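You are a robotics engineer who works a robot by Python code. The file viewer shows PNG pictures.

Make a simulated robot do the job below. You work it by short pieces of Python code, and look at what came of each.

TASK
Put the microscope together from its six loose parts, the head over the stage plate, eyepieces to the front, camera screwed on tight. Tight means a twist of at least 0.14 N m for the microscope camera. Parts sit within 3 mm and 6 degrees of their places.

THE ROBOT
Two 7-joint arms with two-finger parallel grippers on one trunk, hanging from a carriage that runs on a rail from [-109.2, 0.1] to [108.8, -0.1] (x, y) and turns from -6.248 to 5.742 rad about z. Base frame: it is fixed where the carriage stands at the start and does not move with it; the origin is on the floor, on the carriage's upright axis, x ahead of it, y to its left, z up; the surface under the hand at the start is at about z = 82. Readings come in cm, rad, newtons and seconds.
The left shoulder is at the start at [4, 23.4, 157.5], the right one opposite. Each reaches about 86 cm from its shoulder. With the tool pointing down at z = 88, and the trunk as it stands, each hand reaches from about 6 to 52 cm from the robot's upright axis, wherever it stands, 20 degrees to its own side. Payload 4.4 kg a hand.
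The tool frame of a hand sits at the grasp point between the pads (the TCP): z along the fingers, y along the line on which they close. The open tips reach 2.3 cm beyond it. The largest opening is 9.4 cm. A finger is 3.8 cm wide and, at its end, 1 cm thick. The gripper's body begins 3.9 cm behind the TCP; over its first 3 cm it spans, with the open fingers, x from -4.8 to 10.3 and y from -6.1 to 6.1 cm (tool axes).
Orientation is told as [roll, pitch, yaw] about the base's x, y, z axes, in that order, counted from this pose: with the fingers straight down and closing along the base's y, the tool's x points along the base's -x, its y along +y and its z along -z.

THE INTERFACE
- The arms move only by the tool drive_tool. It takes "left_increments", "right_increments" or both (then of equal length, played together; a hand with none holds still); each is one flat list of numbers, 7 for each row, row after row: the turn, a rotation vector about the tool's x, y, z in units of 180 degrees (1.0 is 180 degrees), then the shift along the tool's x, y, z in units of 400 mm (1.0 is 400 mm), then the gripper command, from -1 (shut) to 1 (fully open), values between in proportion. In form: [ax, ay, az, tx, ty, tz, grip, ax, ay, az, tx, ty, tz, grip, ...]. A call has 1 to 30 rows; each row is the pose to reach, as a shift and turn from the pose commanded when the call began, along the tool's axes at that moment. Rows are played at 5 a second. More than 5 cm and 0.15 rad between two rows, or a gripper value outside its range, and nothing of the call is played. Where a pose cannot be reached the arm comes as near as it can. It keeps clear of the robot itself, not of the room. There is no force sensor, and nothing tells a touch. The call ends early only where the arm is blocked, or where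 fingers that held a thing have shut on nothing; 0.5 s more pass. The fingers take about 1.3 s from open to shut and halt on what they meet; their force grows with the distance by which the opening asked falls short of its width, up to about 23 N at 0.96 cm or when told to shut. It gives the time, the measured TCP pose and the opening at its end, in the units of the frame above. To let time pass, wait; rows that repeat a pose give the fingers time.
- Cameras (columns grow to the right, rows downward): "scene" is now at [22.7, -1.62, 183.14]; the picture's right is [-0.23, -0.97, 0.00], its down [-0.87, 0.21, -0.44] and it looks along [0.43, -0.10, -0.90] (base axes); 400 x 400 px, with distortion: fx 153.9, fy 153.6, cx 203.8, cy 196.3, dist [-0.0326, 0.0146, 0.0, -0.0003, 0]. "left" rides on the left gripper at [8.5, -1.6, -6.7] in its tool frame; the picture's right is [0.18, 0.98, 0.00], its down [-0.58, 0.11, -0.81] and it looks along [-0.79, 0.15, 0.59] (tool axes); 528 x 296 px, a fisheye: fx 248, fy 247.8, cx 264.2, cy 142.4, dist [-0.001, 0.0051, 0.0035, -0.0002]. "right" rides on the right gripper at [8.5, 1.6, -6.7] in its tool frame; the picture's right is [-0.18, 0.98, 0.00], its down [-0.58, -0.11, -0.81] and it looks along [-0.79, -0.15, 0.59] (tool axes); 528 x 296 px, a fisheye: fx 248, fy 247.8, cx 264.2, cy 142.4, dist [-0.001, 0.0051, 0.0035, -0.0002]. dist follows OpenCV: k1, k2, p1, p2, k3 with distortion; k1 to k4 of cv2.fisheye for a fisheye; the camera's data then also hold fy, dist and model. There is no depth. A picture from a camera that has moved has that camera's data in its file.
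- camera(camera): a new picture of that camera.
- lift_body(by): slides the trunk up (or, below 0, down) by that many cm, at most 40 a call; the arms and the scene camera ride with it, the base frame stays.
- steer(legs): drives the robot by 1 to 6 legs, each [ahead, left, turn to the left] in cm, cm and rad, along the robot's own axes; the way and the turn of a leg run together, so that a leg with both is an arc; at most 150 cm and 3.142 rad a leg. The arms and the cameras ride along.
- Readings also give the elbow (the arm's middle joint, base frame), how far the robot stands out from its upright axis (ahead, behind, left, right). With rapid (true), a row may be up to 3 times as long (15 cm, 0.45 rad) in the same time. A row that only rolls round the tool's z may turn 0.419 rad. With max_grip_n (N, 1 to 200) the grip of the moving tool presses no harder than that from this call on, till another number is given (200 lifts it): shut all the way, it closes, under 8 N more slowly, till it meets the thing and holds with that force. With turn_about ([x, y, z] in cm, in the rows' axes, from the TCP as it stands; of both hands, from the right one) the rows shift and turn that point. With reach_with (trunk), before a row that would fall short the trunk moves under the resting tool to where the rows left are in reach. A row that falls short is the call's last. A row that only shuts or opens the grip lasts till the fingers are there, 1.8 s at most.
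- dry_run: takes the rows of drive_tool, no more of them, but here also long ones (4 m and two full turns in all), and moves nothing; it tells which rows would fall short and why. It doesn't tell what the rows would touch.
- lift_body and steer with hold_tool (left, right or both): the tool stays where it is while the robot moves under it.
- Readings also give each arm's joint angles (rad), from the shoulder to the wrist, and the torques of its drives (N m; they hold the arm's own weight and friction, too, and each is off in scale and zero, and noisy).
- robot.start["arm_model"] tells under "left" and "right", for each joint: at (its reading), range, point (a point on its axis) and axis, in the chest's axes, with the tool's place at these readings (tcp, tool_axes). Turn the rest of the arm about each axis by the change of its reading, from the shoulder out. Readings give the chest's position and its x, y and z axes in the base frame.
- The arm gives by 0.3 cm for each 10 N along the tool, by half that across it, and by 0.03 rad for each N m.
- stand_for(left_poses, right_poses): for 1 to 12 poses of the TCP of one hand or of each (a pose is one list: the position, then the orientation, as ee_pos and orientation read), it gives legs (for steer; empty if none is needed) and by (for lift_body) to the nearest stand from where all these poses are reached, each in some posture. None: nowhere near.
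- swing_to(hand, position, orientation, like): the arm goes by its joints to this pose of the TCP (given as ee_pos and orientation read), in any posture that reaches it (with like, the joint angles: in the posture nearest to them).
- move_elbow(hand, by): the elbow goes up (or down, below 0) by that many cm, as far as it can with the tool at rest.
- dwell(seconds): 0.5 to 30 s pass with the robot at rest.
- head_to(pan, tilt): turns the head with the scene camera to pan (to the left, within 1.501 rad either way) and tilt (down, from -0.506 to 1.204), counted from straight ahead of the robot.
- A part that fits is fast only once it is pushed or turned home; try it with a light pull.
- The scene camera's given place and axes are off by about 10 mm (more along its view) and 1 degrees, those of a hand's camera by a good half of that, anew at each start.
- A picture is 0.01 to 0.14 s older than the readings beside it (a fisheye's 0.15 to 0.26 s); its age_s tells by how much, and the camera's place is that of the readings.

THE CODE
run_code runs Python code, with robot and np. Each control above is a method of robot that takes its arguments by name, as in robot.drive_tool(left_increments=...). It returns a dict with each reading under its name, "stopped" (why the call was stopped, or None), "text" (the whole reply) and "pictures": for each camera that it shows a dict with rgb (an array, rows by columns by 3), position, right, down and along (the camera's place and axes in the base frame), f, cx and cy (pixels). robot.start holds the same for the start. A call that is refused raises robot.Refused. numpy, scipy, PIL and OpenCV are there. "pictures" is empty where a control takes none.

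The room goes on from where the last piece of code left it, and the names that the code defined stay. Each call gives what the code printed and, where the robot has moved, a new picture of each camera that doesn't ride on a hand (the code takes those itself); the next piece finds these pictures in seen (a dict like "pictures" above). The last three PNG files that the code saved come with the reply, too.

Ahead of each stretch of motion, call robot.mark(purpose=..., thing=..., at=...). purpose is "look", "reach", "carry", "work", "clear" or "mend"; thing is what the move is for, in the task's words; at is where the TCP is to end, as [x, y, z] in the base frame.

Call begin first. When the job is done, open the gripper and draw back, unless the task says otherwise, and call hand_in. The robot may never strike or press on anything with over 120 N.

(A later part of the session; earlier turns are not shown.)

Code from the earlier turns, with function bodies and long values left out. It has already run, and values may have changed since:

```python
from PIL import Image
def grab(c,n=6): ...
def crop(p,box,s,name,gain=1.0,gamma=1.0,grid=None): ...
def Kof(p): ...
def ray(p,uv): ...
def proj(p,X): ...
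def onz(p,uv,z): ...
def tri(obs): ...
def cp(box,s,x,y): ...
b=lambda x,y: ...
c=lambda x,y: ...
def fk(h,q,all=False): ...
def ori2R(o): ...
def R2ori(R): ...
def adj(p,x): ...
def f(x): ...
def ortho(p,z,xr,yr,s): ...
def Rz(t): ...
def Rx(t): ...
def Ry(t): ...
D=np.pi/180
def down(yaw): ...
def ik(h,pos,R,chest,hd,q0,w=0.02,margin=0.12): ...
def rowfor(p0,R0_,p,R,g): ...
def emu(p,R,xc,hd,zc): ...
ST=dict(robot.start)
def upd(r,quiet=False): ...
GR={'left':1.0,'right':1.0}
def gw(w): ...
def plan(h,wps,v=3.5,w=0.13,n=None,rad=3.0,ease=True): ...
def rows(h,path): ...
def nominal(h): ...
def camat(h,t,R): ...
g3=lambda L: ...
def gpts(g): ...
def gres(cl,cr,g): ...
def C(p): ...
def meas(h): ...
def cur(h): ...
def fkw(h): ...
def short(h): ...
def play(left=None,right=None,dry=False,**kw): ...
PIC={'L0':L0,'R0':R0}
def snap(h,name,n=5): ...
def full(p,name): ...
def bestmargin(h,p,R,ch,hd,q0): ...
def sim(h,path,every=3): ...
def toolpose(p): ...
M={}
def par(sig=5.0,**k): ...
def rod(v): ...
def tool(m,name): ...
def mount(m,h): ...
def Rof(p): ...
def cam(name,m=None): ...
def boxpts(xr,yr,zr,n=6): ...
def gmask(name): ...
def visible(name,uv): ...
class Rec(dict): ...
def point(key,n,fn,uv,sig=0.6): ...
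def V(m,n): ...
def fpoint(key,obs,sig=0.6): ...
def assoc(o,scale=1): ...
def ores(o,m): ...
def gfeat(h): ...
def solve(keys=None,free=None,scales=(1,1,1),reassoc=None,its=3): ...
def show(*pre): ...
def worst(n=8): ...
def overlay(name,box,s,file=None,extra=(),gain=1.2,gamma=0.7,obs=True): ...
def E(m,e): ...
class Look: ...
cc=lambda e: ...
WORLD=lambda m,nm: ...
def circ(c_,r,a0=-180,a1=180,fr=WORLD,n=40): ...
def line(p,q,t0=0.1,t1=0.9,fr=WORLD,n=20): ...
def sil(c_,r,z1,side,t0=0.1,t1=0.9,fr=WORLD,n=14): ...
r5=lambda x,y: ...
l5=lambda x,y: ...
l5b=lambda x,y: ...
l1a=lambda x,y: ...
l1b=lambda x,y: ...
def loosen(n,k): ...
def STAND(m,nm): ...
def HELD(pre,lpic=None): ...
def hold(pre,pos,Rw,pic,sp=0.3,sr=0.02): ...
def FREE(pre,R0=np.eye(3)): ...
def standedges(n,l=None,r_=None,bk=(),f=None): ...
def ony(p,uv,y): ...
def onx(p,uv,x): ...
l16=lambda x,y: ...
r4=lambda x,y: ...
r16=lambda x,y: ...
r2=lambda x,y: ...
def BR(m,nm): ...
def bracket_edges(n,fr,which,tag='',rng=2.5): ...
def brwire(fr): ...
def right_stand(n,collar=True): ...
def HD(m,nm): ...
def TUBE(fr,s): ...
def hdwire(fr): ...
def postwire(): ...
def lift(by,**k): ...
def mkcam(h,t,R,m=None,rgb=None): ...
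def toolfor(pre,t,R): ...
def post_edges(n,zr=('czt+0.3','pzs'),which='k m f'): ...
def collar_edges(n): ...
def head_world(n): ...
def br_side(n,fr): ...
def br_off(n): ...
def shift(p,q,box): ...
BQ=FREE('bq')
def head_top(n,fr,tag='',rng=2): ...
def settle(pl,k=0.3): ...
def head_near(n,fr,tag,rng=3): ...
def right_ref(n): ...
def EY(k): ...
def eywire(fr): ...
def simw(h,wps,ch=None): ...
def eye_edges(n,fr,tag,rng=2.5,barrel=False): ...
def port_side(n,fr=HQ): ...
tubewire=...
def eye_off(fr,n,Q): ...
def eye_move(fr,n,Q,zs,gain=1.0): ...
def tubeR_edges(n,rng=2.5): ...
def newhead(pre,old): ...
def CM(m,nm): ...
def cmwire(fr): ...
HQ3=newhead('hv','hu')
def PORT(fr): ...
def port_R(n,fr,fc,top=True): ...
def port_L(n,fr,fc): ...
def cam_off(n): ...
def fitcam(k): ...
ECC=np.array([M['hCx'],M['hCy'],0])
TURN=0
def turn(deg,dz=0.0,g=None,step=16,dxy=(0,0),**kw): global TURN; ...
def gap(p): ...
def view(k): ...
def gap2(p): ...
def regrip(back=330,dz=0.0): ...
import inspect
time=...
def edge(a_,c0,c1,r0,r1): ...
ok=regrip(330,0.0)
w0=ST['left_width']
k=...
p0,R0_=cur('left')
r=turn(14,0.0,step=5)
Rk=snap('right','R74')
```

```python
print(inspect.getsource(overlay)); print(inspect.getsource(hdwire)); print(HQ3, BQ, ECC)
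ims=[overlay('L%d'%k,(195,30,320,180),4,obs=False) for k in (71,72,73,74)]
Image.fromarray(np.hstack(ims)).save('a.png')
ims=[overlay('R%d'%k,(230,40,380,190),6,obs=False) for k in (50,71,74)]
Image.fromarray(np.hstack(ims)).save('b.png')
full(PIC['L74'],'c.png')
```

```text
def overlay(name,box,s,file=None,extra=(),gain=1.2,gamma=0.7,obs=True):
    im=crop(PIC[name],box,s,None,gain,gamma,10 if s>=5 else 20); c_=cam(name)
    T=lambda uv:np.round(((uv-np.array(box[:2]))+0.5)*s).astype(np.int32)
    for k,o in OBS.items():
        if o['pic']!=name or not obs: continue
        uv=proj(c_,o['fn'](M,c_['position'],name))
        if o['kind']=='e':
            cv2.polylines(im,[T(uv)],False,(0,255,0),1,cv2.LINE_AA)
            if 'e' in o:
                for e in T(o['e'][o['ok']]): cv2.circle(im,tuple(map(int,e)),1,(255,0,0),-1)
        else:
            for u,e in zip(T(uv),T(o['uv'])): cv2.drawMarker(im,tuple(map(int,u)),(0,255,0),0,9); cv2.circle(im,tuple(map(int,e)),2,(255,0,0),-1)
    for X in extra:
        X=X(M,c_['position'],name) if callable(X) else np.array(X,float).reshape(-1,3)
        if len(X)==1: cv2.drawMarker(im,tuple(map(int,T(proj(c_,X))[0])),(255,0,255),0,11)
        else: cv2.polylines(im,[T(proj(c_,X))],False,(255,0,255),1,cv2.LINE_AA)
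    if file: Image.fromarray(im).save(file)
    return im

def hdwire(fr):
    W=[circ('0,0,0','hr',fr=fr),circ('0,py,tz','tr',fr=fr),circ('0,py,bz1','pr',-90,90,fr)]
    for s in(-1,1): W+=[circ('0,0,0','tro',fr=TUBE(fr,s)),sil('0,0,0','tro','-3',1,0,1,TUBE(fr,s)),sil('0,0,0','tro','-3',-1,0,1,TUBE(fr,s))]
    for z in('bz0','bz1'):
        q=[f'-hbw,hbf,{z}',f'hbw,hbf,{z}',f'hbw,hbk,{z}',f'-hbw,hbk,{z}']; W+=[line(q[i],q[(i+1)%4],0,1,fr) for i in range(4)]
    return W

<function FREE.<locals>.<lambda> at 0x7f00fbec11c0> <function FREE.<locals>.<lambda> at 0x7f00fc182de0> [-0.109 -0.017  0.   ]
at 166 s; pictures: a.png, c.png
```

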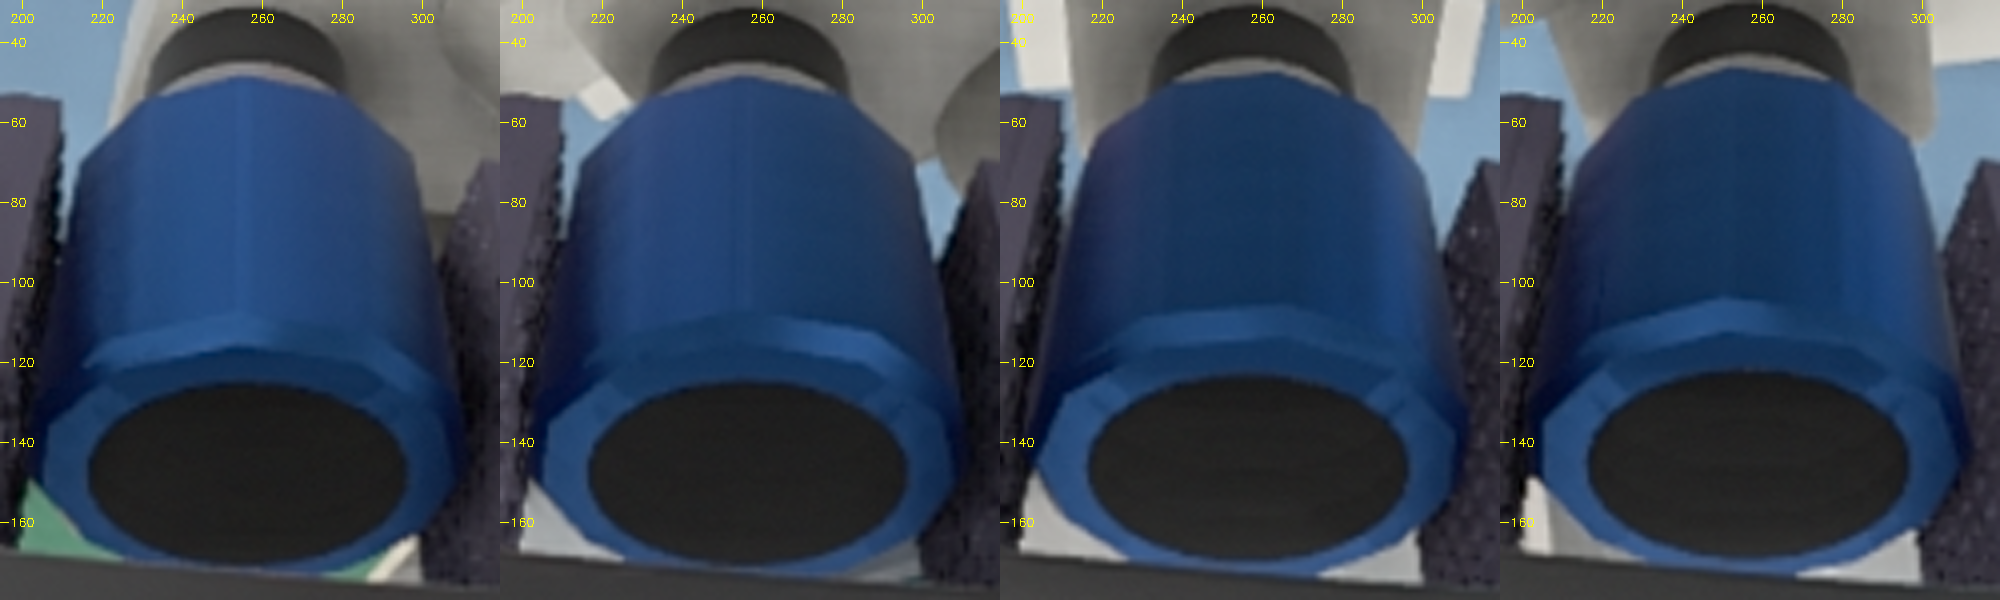

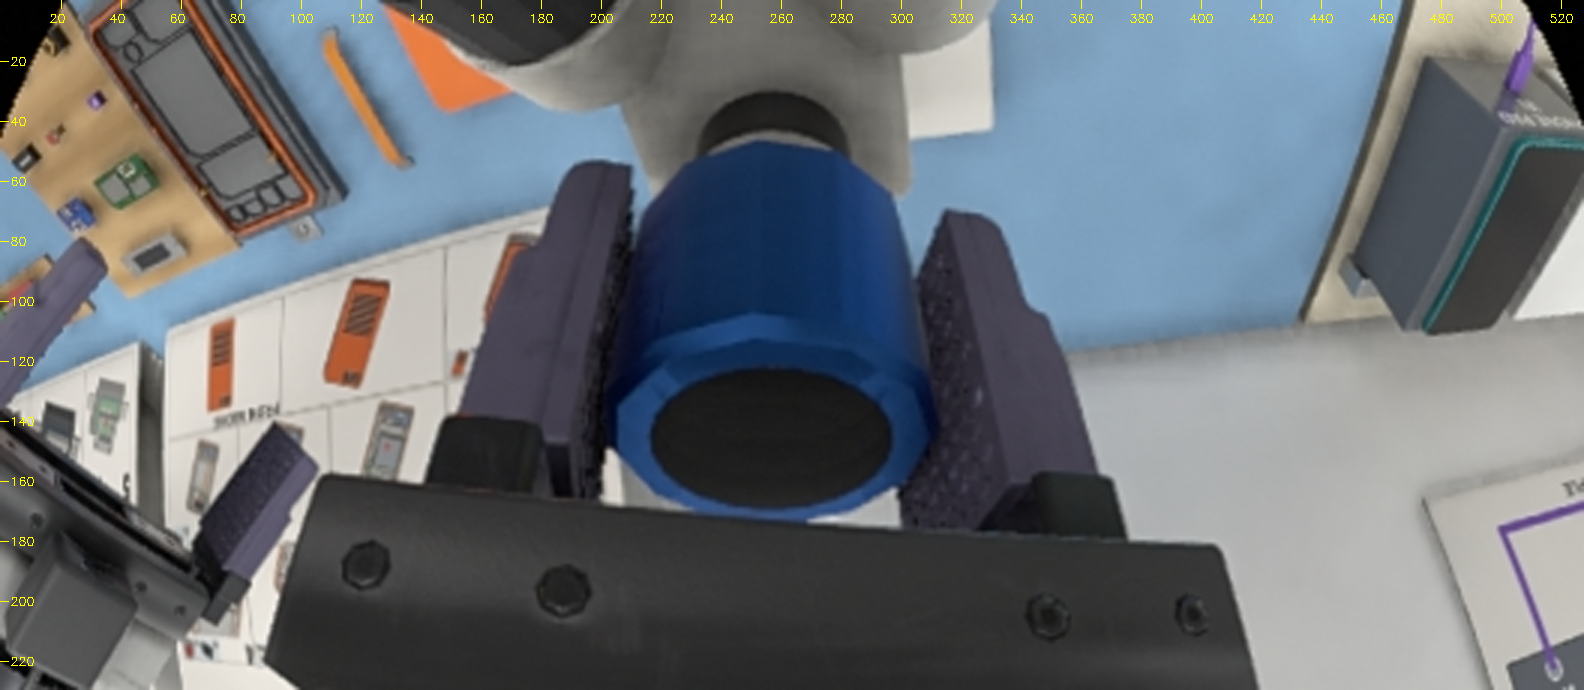

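```python
ex=hdwire(HQ3)+brwire(BQ)
ims=[overlay('R%d'%k,(200,0,400,190),5,obs=False,extra=ex) for k in (50,74)]
Image.fromarray(np.hstack(ims)).save('a.png')
for n in ('R60','R64','R70','R71','R72','R73','R74'):
    print(n, 'ref',shift(PIC['R58'],PIC[n],(190,0,225,28)), 'head',shift(PIC['R58'],PIC[n],(275,110,340,140)),'eyep',shift(PIC['R58'],PIC[n],(325,130,390,180)),'ring',shift(PIC['R58'],PIC[n],(250,60,330,100)))
```

```text
R60 ref (array([0.264, 0.153]), 0.997) head (array([0.098, 0.02 ]), 0.986) eyep (array([ 0.129, -0.075]), 0.995) ring (array([0.198, 0.031]), 0.988)
R64 ref (array([ 0.25 , -0.099]), 0.995) head (array([0.261, 0.015]), 0.989) eyep (array([ 0.248, -0.119]), 0.994) ring (array([ 0.244, -0.078]), 0.989)
R70 ref (array([0.093, 0.152]), 0.998) head (array([0.102, 0.092]), 0.984) eyep (array([0.129, 0.037]), 0.991) ring (array([0.01 , 0.091]), 0.988)
R71 ref (array([ 0.312, -0.001]), 0.996) head (array([0.432, 0.049]), 0.991) eyep (array([ 0.3  , -0.058]), 0.997) ring (array([ 0.398, -0.045]), 0.99)
R72 ref (array([0.108, 0.147]), 0.998) head (array([ 0.084, -0.008]), 0.988) eyep (array([0.12, 0.01]), 0.993) ring (array([0.075, 0.041]), 0.992)
R73 ref (array([ 0.019, -0.005]), 0.999) head (array([0.184, 0.089]), 0.99) eyep (array([-0.013,  0.171]), 0.997) ring (array([0.085, 0.045]), 0.993)
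R74 ref (array([0.241, 0.06 ]), 0.996) head (array([0.444, 0.067]), 0.982) eyep (array([0.149, 0.124]), 0.995) ring (array([0.323, 0.037]), 0.986)
at 166 s; pictures: a.png
```

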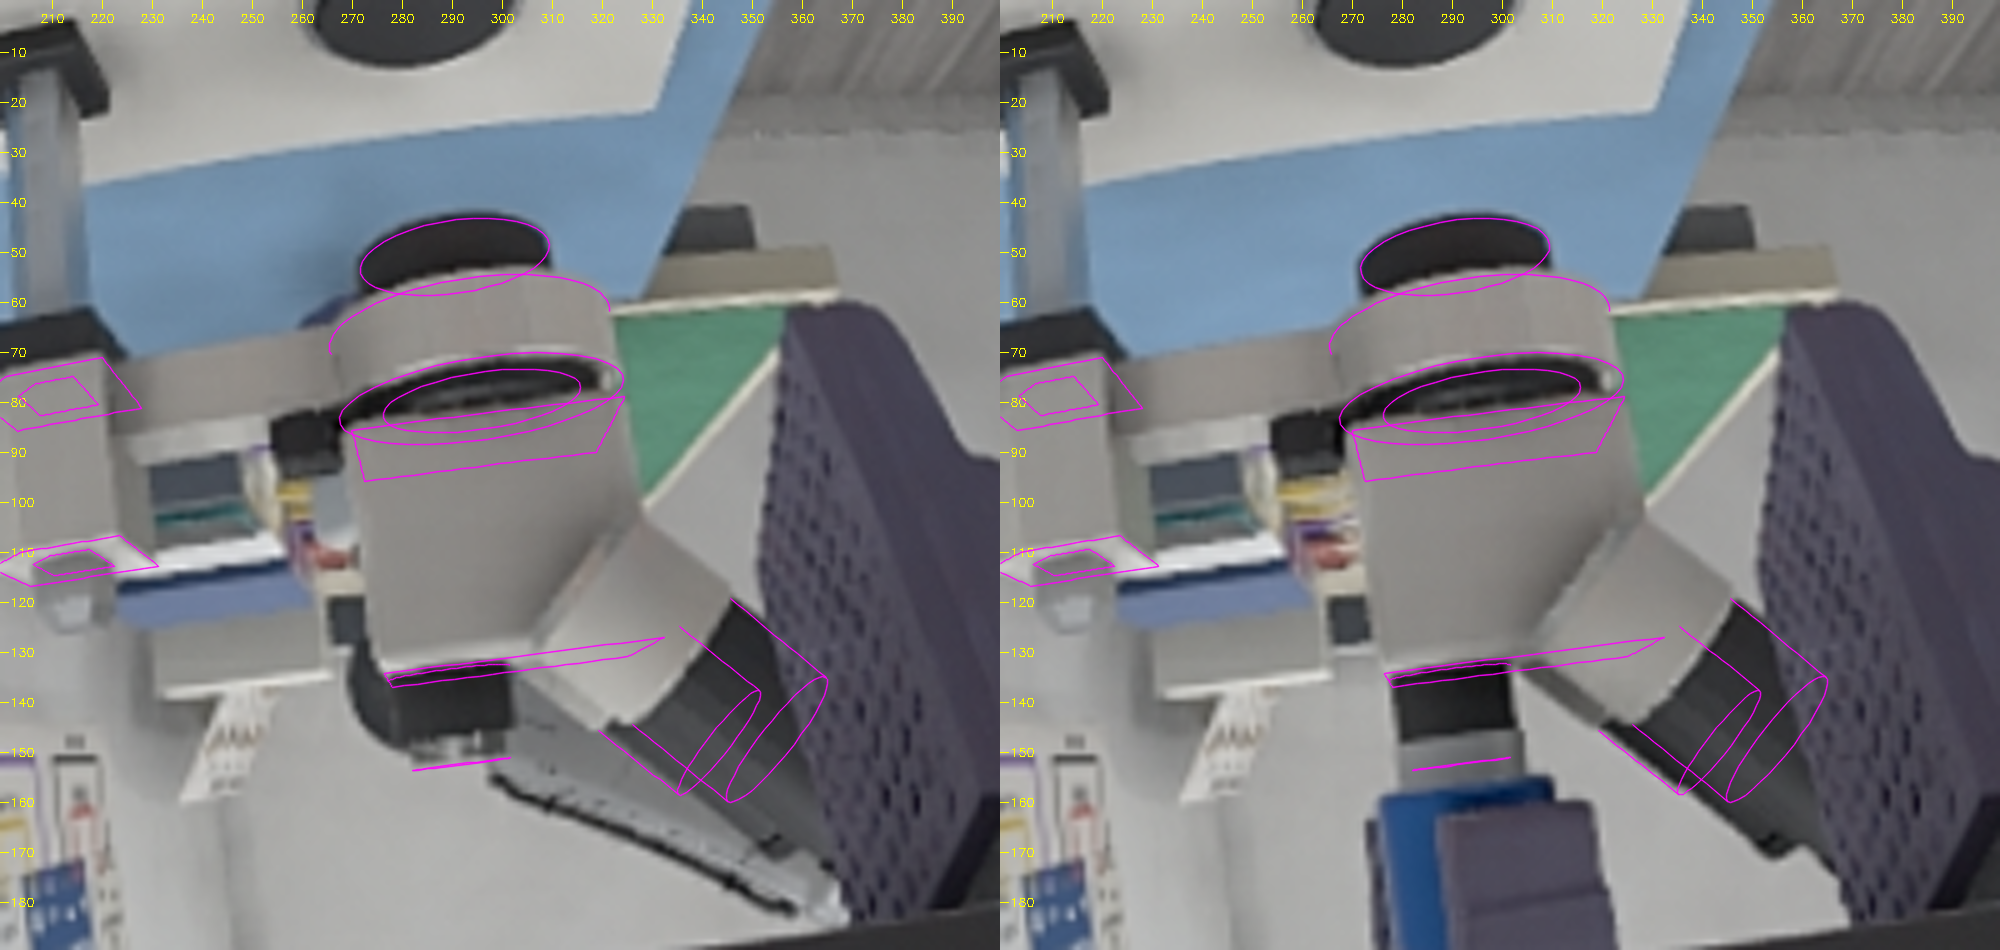

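```python
p0,R0_=cur('left'); A=p0+R0_@ECC
pl=[]
for a in (0,0,0,2,6,11):
    R=R0_@Rz(a*D); pl.append((A-R@ECC,R,-1.0))
r=play(left=pl,max_grip_n=200); TURN+=11
print(TURN,r['stopped'],r['left_joint torques'],r['left_width'],r['left_orientation'])
time.sleep(0.3)
snap('left','L75'); Rk=snap('right','R75'); print(gap2(Rk))
ims=[overlay('L%d'%k,(195,0,320,180),5,obs=False) for k in (74,75)]
Image.fromarray(np.hstack(ims)).save('a.png')
for n in ('R75',):
    print(n, 'ref',shift(PIC['R58'],PIC[n],(190,0,225,28)), 'head',shift(PIC['R58'],PIC[n],(275,110,340,140)),'eyep',shift(PIC['R58'],PIC[n],(325,130,390,180)),'ring',shift(PIC['R58'],PIC[n],(250,60,330,100)))
```

```text
MSG ["left joints allow a turn about the tool's z of: [4.363, -2.793]"]
left t 167.3 pos [ 34.82 -10.29 110.08] ori(deg) [   0.458   -0.229 -123.988] w 4.78 | meas-cmd [-0.008 -0.083  0.033] [-0.059 -0.437  1.059] 
   q [0.138, 0.326, -1.384, 2.114, 0.194, -1.81, 0.084] tau [4.06, -0.89, 1.79, 3.83, 0.39, 0.0, -0.21] elbow [54.71, 15.44, 121.59] chest [24.43, 0.0, 157.53]
1485 None [4.06, -0.89, 1.79, 3.83, 0.39, 0.0, -0.21] 4.78 [0.008, -0.004, -2.164]
[13.3  13.71]
R75 ref (array([ 0.162, -0.03 ]), 0.998) head (array([0.647, 0.233]), 0.973) eyep (array([0.157, 0.414]), 0.99) ring (array([0.342, 0.33 ]), 0.977)
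at 167 s; pictures: scene, a.png
```

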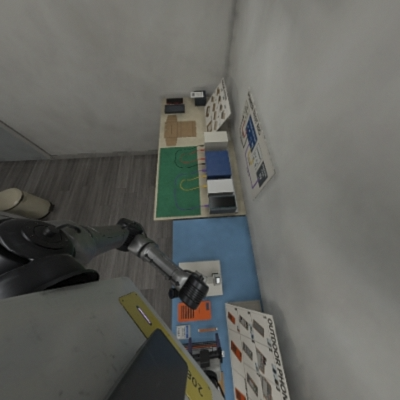

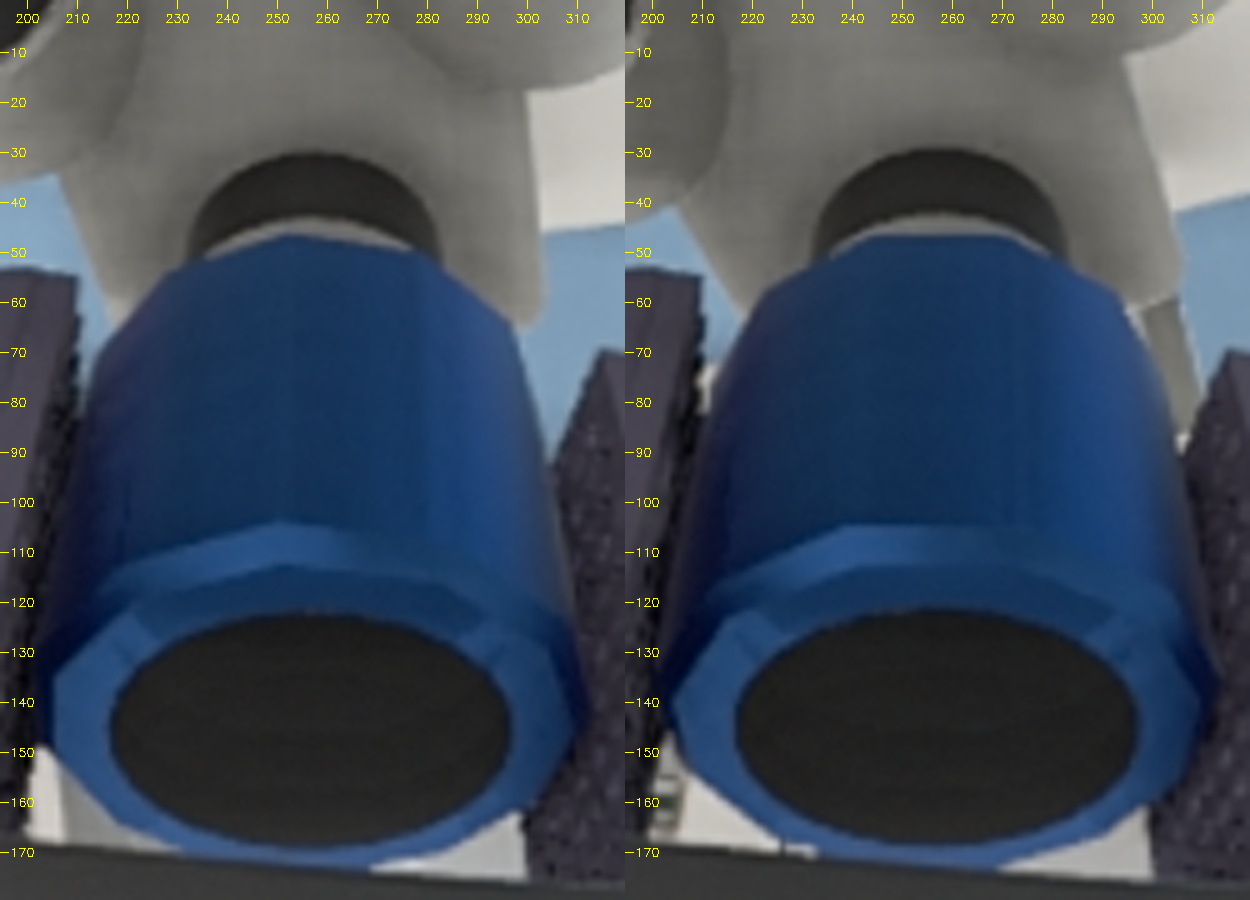

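```python
p0,R0_=cur('left')
g_=gw(6.8)
GRsave=GR['left']; GR['left']=g_
out=plan('left',[(p0+[0,0,5.6],None,g_),(np.array([51,-6,119.0]),down(-112),1.0)],v=3.0,rad=1.2)
GR['left']=GRsave
for x in out: print(np.round(x[0],2))
play(left=out,dry=True)
try: print(sim('left',out))
except Exception as e: print(e)
```

```text
[ 34.83 -10.21 111.23]
[ 34.83 -10.21 113.47]
[ 35.37 -10.07 115.64]
[ 37.76  -9.44 116.25]
[ 40.26  -8.79 116.77]
[ 42.76  -8.14 117.29]
[ 45.25  -7.49 117.81]
[ 47.75  -6.84 118.33]
[ 49.88  -6.29 118.77]
[ 51.  -6. 119.]
dry 10 every row is in reach
0 [ 34.828 -10.207 111.232] [ 0.146  0.324 -1.383  2.144  0.209 -1.839  0.073] 0.001 [ 54.733  15.23  121.522]
3 [ 37.759  -9.444 116.255] [ 0.166  0.359 -1.306  2.307  0.276 -1.981  0.096] 0.0 [ 56.301  15.514 122.037]
6 [ 45.254  -7.495 117.809] [ 0.171  0.532 -1.135  2.405  0.405 -1.95   0.101] 0.0 [ 60.991  19.606 124.533]
9 [ 51.  -6. 119.] [ 0.172  0.668 -0.989  2.441  0.53  -1.899  0.098] 0.001 [ 64.289  22.798 127.259]
None
at 167 s; pictures: scene
```

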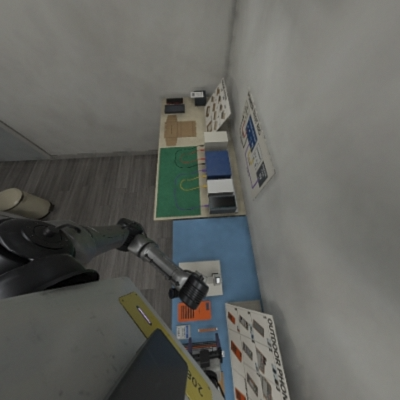

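```python
robot.mark(purpose='clear',thing='microscope camera',at=[51,-6,119])
r=play(left=[(p0,R0_,g_)]+out)
print(r['stopped'])
time.sleep(0.3)
snap('left','L76'); Rk=snap('right','R76'); print(gap2(Rk))
n='R76'
print(n, 'ref',shift(PIC['R58'],PIC[n],(190,0,225,28)), 'head',shift(PIC['R58'],PIC[n],(275,110,340,140)),'eyep',shift(PIC['R58'],PIC[n],(325,130,390,180)),'ring',shift(PIC['R58'],PIC[n],(250,60,330,100)))
ex=hdwire(HQ3)+brwire(BQ)
Image.fromarray(np.hstack([overlay('R76',(190,0,390,200),5,obs=False),overlay('R76',(190,0,390,200),5,obs=False,extra=ex)])).save('a.png')
full(PIC['L76'],'b.png')
S76=grab('scene'); crop(S76,(160,250,235,325),14,'c.png',1.2,0.7,10);
```

```text
MSG ["left joints allow a turn about the tool's z of: [4.189, -3.142]"]
left t 170.3 pos [ 50.97  -6.09 119.17] ori(deg) [   0.057   -0.115 -112.3  ] w 9.26 | meas-cmd [-0.03 -0.09  0.17] [-0.128 -0.01  -0.3  ] 
   q [0.169, 0.667, -0.986, 2.449, 0.525, -1.904, 0.098] tau [6.26, 4.53, 3.71, 3.45, 0.11, 0.12, 0.26] elbow [64.36, 22.55, 127.33] chest [24.43, 0.0, 157.53]
None
[13.31 13.64]
R76 ref (array([-0.034,  0.003]), 0.997) head (array([0.344, 0.211]), 0.959) eyep (array([0.252, 0.135]), 0.988) ring (array([0.109, 0.047]), 0.987)
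at 170 s; pictures: scene, a.png, b.png, c.png
```

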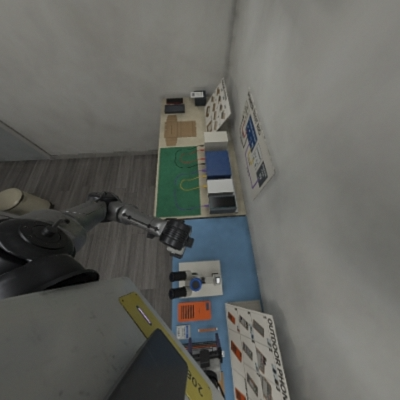

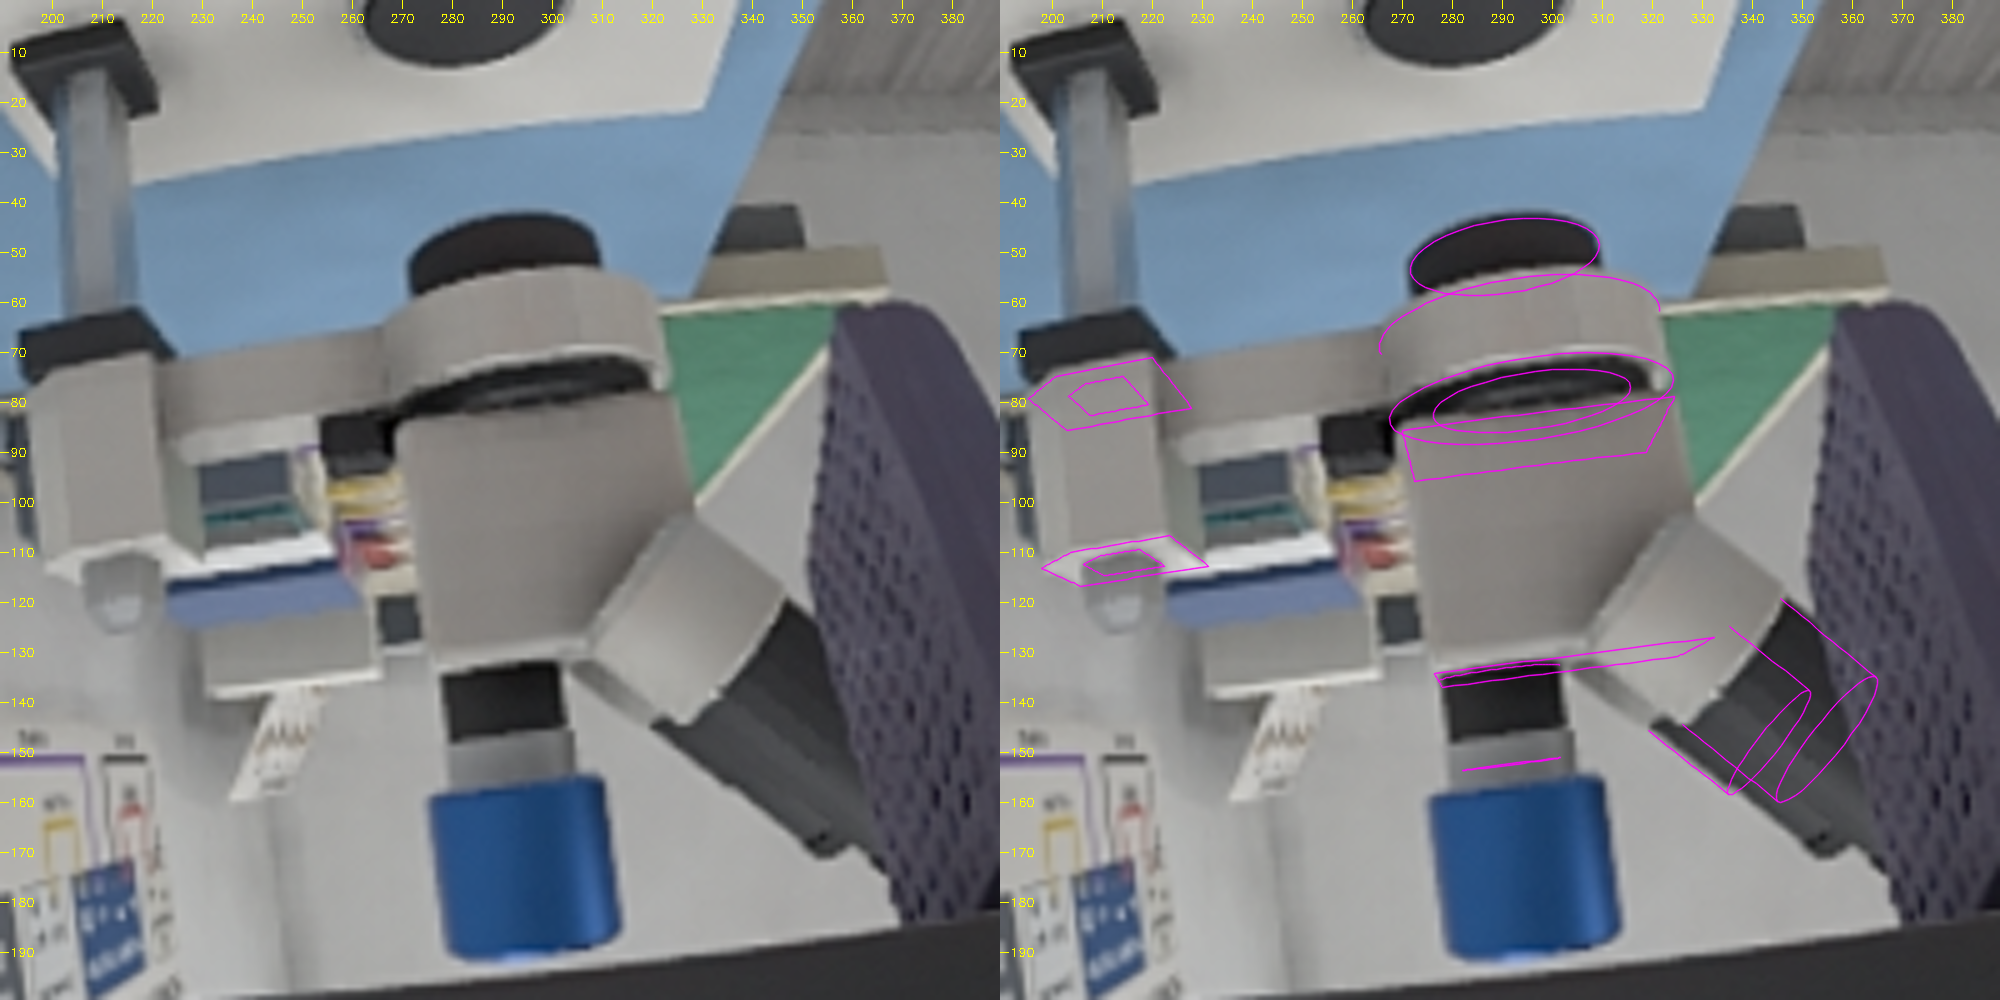

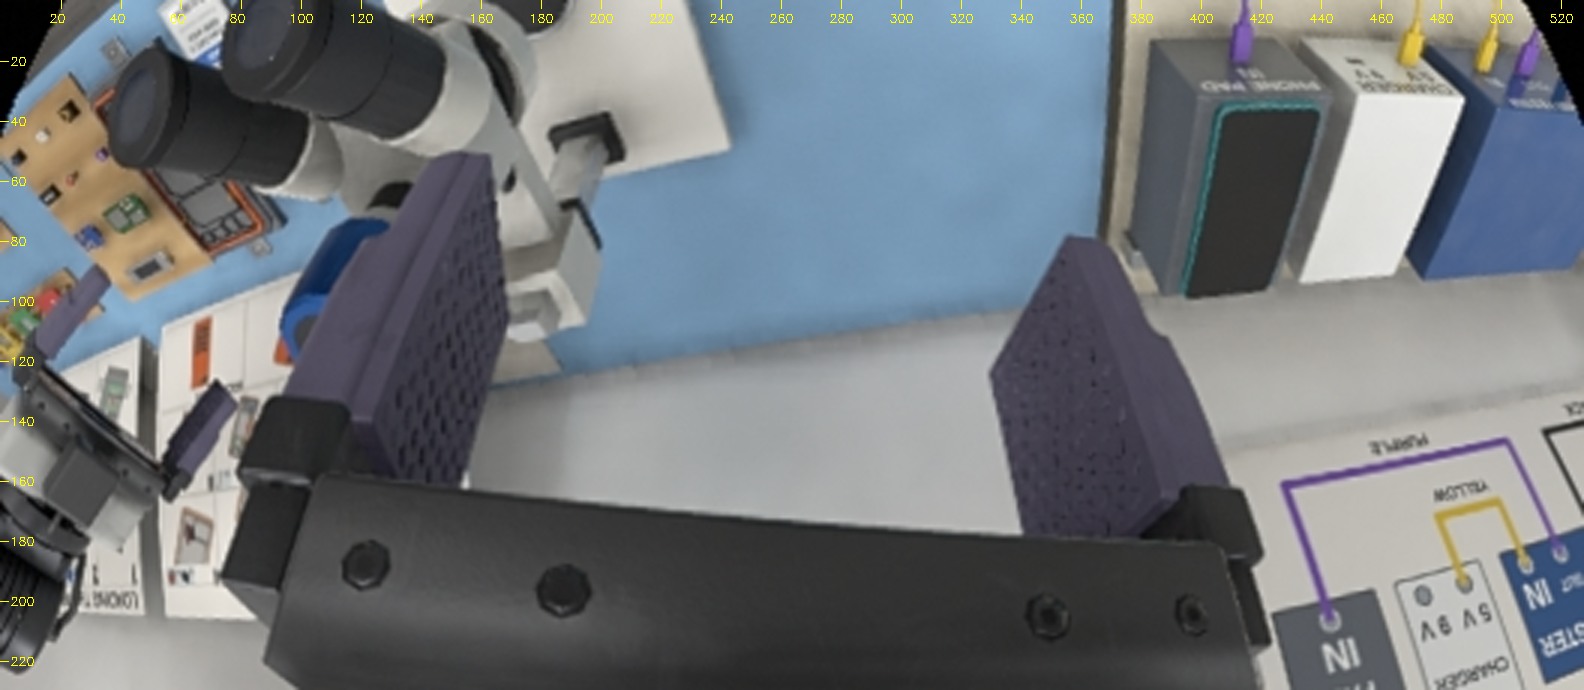

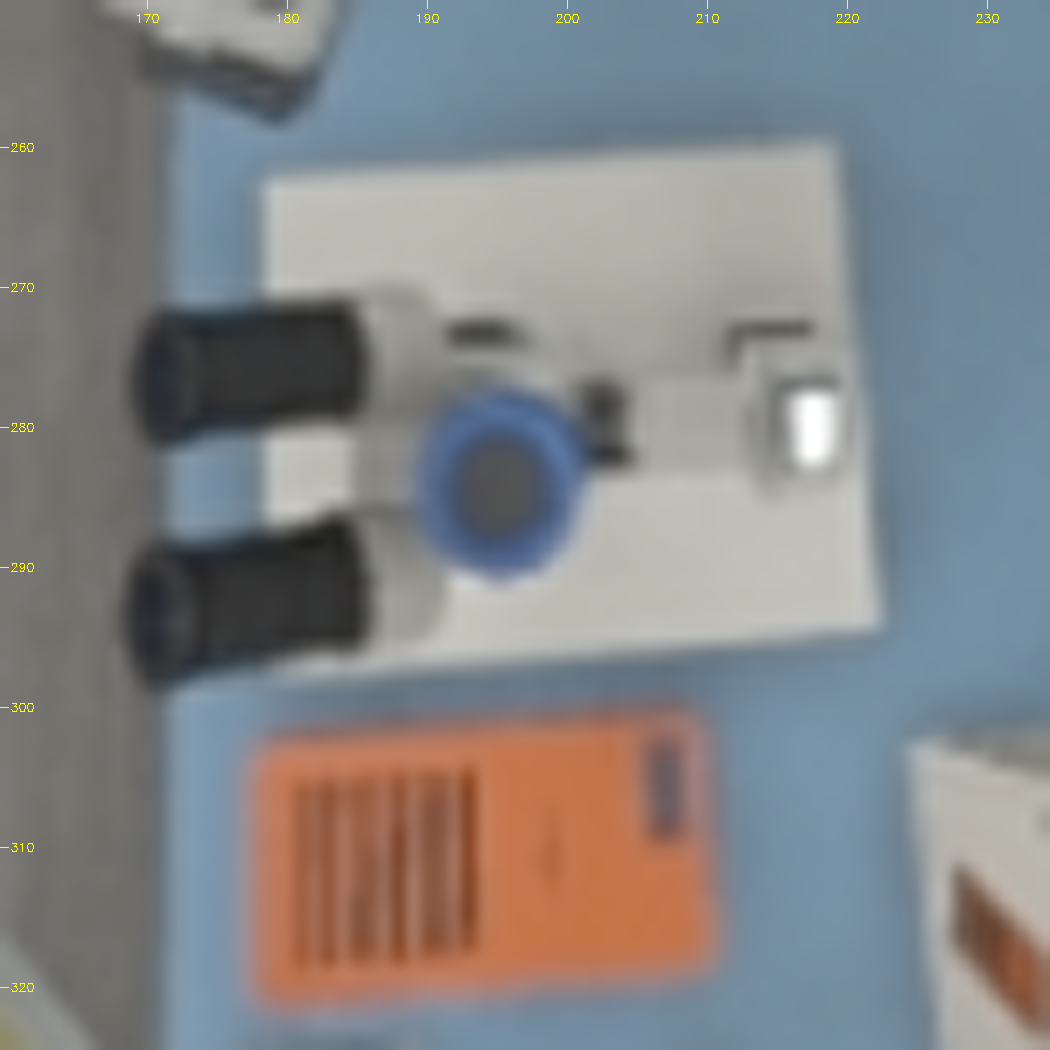

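```python
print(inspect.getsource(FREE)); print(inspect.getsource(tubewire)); print(HQ3.__closure__[0].cell_contents, BQ.__closure__[0].cell_contents)
print({k:round(float(v),3) for k,v in M.items()})
overlay('L76',(25,0,245,130),8,'a.png',obs=False,extra=tubewire(HQ3)+brwire(BQ));
```

```text
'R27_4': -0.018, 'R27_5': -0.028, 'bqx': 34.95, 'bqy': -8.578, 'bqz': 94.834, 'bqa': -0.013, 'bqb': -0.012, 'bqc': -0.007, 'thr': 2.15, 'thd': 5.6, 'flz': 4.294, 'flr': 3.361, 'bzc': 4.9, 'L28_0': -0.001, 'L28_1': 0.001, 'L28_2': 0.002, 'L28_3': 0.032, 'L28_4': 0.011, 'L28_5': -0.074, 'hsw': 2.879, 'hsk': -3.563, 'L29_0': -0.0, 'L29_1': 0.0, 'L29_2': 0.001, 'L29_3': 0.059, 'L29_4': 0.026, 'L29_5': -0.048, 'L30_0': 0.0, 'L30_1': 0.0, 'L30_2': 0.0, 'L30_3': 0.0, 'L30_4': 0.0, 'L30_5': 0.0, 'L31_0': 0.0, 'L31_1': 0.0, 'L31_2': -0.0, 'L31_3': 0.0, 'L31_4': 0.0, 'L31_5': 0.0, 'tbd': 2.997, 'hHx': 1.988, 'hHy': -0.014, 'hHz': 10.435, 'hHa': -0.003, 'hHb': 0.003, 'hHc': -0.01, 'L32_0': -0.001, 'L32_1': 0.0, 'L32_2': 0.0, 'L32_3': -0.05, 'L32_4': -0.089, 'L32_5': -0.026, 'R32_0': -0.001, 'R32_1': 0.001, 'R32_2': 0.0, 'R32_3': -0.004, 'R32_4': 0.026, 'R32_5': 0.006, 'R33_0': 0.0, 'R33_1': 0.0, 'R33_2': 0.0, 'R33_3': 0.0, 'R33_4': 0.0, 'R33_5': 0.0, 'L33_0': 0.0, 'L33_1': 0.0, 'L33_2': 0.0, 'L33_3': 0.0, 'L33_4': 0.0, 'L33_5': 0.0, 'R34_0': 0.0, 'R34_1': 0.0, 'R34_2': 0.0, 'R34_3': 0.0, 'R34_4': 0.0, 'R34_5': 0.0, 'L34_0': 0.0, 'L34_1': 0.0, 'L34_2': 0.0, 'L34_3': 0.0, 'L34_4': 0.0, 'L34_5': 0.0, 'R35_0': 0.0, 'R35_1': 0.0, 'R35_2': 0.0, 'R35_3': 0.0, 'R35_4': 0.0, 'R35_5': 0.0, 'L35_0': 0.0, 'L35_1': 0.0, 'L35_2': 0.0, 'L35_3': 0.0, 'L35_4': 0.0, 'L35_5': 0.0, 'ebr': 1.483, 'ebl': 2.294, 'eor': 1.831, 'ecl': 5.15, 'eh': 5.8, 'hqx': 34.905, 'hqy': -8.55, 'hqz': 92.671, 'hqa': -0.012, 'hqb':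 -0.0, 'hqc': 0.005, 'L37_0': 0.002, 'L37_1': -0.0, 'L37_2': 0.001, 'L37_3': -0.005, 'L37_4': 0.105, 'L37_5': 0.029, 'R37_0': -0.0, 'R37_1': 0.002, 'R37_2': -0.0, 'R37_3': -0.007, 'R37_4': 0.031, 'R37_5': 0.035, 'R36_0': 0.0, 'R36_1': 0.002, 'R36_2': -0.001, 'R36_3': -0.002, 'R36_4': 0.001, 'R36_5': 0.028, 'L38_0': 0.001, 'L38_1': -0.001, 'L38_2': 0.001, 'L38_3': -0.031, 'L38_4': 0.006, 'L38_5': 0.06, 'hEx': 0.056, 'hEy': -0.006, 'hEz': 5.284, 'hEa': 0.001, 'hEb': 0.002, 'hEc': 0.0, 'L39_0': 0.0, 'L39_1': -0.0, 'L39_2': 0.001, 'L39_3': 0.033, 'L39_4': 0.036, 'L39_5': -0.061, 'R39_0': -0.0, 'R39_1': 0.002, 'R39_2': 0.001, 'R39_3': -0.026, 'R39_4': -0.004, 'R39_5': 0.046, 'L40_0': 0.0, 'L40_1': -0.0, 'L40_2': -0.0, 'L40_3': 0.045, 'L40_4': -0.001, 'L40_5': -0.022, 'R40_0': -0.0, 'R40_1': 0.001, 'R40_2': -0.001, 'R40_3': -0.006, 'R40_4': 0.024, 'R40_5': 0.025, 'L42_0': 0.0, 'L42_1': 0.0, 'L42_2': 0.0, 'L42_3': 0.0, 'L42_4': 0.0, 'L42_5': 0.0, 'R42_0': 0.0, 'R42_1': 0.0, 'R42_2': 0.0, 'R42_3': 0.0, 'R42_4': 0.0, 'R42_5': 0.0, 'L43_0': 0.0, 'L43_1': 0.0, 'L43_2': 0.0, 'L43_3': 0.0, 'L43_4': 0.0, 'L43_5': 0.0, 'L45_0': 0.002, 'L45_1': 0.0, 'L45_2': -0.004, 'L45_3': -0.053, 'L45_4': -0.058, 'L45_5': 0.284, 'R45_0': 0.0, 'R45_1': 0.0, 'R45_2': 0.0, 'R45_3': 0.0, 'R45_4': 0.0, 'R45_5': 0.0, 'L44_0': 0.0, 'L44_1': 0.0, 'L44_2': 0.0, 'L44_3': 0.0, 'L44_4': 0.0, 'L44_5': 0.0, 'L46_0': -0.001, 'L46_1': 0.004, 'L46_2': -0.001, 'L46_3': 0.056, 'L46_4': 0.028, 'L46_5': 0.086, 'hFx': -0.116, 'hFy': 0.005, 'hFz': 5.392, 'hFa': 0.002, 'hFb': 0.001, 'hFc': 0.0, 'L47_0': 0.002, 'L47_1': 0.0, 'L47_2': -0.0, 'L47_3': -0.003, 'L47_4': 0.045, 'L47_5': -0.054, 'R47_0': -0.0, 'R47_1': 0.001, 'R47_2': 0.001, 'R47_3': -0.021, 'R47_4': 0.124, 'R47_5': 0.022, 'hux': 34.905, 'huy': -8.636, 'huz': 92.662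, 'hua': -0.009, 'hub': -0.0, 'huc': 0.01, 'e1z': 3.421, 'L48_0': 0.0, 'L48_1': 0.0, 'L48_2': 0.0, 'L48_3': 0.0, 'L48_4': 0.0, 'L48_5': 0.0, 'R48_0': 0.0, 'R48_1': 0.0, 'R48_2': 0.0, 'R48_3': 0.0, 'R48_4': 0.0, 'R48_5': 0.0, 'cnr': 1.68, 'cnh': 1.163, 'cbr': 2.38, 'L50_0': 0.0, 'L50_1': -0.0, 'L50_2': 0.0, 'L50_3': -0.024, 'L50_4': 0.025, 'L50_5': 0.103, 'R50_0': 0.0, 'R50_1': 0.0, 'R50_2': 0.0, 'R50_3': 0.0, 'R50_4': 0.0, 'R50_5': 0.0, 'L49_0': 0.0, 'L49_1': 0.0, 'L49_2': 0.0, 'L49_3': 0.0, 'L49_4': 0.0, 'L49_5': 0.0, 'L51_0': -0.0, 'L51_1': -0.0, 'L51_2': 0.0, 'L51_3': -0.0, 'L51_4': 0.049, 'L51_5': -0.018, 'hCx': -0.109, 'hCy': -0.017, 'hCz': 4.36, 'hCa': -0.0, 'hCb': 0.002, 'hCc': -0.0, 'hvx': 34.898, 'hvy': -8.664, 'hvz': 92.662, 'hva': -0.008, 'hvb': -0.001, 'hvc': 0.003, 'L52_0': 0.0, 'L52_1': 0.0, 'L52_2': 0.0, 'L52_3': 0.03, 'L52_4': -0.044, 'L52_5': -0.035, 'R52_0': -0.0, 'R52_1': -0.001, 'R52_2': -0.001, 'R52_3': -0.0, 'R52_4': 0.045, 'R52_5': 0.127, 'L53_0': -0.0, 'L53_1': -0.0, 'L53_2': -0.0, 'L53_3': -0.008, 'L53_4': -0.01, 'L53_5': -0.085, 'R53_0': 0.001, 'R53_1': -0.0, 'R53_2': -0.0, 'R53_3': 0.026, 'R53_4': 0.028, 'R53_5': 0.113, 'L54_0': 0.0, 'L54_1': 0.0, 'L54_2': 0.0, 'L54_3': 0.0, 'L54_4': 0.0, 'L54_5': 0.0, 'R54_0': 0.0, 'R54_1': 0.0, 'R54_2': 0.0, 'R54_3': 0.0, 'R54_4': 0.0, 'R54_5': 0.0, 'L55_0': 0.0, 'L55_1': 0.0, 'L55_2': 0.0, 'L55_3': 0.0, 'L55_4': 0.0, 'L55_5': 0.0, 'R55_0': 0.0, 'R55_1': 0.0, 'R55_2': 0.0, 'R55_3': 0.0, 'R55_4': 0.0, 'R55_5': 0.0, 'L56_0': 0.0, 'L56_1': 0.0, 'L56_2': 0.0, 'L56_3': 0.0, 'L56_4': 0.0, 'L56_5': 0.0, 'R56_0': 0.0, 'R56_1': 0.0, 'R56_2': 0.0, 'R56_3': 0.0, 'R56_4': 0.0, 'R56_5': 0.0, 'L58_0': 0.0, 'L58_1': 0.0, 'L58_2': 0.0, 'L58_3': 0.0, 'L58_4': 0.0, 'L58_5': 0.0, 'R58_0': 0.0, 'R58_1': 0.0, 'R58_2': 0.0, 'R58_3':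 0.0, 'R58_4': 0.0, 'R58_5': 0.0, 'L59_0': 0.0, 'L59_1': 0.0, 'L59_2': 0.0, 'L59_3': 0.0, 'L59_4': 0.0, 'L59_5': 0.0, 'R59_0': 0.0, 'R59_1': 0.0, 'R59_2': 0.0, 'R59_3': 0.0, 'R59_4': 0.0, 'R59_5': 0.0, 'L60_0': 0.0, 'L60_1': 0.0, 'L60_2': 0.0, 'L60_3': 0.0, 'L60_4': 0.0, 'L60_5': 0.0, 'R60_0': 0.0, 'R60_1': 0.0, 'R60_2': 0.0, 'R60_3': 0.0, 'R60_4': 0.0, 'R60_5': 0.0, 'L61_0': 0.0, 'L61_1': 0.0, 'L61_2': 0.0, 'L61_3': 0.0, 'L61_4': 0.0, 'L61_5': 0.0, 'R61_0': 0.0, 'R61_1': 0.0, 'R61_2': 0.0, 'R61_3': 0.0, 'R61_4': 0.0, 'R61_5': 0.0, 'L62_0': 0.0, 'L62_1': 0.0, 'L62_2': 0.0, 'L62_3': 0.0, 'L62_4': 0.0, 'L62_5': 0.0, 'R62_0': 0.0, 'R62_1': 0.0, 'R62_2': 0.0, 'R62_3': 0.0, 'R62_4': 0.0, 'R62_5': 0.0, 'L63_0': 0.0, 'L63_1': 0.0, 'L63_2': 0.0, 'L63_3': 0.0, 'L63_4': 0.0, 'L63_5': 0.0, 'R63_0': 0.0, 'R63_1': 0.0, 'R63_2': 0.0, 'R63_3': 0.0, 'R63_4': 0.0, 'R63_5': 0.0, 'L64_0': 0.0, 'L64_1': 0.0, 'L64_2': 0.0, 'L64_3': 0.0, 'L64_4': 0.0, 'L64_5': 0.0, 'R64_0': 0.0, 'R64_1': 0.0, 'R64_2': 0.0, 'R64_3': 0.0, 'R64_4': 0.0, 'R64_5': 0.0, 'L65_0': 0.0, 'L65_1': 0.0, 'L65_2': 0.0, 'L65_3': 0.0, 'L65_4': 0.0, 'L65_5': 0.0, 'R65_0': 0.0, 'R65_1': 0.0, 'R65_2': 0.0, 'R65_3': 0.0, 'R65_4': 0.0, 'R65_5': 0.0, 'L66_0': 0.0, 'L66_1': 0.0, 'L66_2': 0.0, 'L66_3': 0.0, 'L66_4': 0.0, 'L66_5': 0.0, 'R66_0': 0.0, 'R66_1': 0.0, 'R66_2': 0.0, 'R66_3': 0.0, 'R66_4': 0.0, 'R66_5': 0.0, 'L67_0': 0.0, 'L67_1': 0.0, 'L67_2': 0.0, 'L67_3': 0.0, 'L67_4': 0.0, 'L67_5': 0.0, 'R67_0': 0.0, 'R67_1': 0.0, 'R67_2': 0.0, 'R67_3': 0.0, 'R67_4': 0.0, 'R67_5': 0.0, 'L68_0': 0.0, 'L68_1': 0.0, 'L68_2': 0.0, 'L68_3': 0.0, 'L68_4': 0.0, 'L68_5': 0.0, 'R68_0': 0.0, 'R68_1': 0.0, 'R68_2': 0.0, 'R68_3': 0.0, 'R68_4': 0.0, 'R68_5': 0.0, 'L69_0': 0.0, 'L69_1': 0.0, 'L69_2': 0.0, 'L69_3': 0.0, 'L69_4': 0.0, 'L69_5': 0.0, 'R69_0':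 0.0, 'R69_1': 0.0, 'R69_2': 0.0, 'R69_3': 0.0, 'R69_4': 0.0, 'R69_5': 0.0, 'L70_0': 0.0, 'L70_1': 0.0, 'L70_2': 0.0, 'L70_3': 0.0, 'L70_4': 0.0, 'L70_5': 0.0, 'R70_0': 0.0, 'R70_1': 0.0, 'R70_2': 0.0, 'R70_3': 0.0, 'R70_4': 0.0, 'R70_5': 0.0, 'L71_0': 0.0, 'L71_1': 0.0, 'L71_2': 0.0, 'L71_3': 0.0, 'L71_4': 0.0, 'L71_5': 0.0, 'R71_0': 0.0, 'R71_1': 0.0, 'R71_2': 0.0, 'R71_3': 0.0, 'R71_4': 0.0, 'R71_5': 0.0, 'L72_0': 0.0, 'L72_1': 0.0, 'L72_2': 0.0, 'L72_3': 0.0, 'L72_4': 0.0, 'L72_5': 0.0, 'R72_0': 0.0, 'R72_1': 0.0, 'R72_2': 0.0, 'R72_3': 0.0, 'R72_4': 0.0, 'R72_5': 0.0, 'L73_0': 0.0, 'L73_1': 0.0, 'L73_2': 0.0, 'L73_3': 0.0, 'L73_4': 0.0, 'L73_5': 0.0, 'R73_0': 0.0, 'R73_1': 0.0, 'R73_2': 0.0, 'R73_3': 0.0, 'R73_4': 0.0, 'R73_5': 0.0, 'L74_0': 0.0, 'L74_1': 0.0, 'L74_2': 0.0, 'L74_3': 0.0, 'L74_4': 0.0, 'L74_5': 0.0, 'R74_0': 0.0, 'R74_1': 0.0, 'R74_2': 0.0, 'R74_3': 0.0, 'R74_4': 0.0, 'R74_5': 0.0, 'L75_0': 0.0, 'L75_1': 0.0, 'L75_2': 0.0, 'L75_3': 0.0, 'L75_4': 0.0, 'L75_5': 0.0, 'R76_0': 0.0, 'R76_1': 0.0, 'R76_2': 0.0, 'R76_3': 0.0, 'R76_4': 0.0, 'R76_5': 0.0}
at 170 s; pictures: a.png
```

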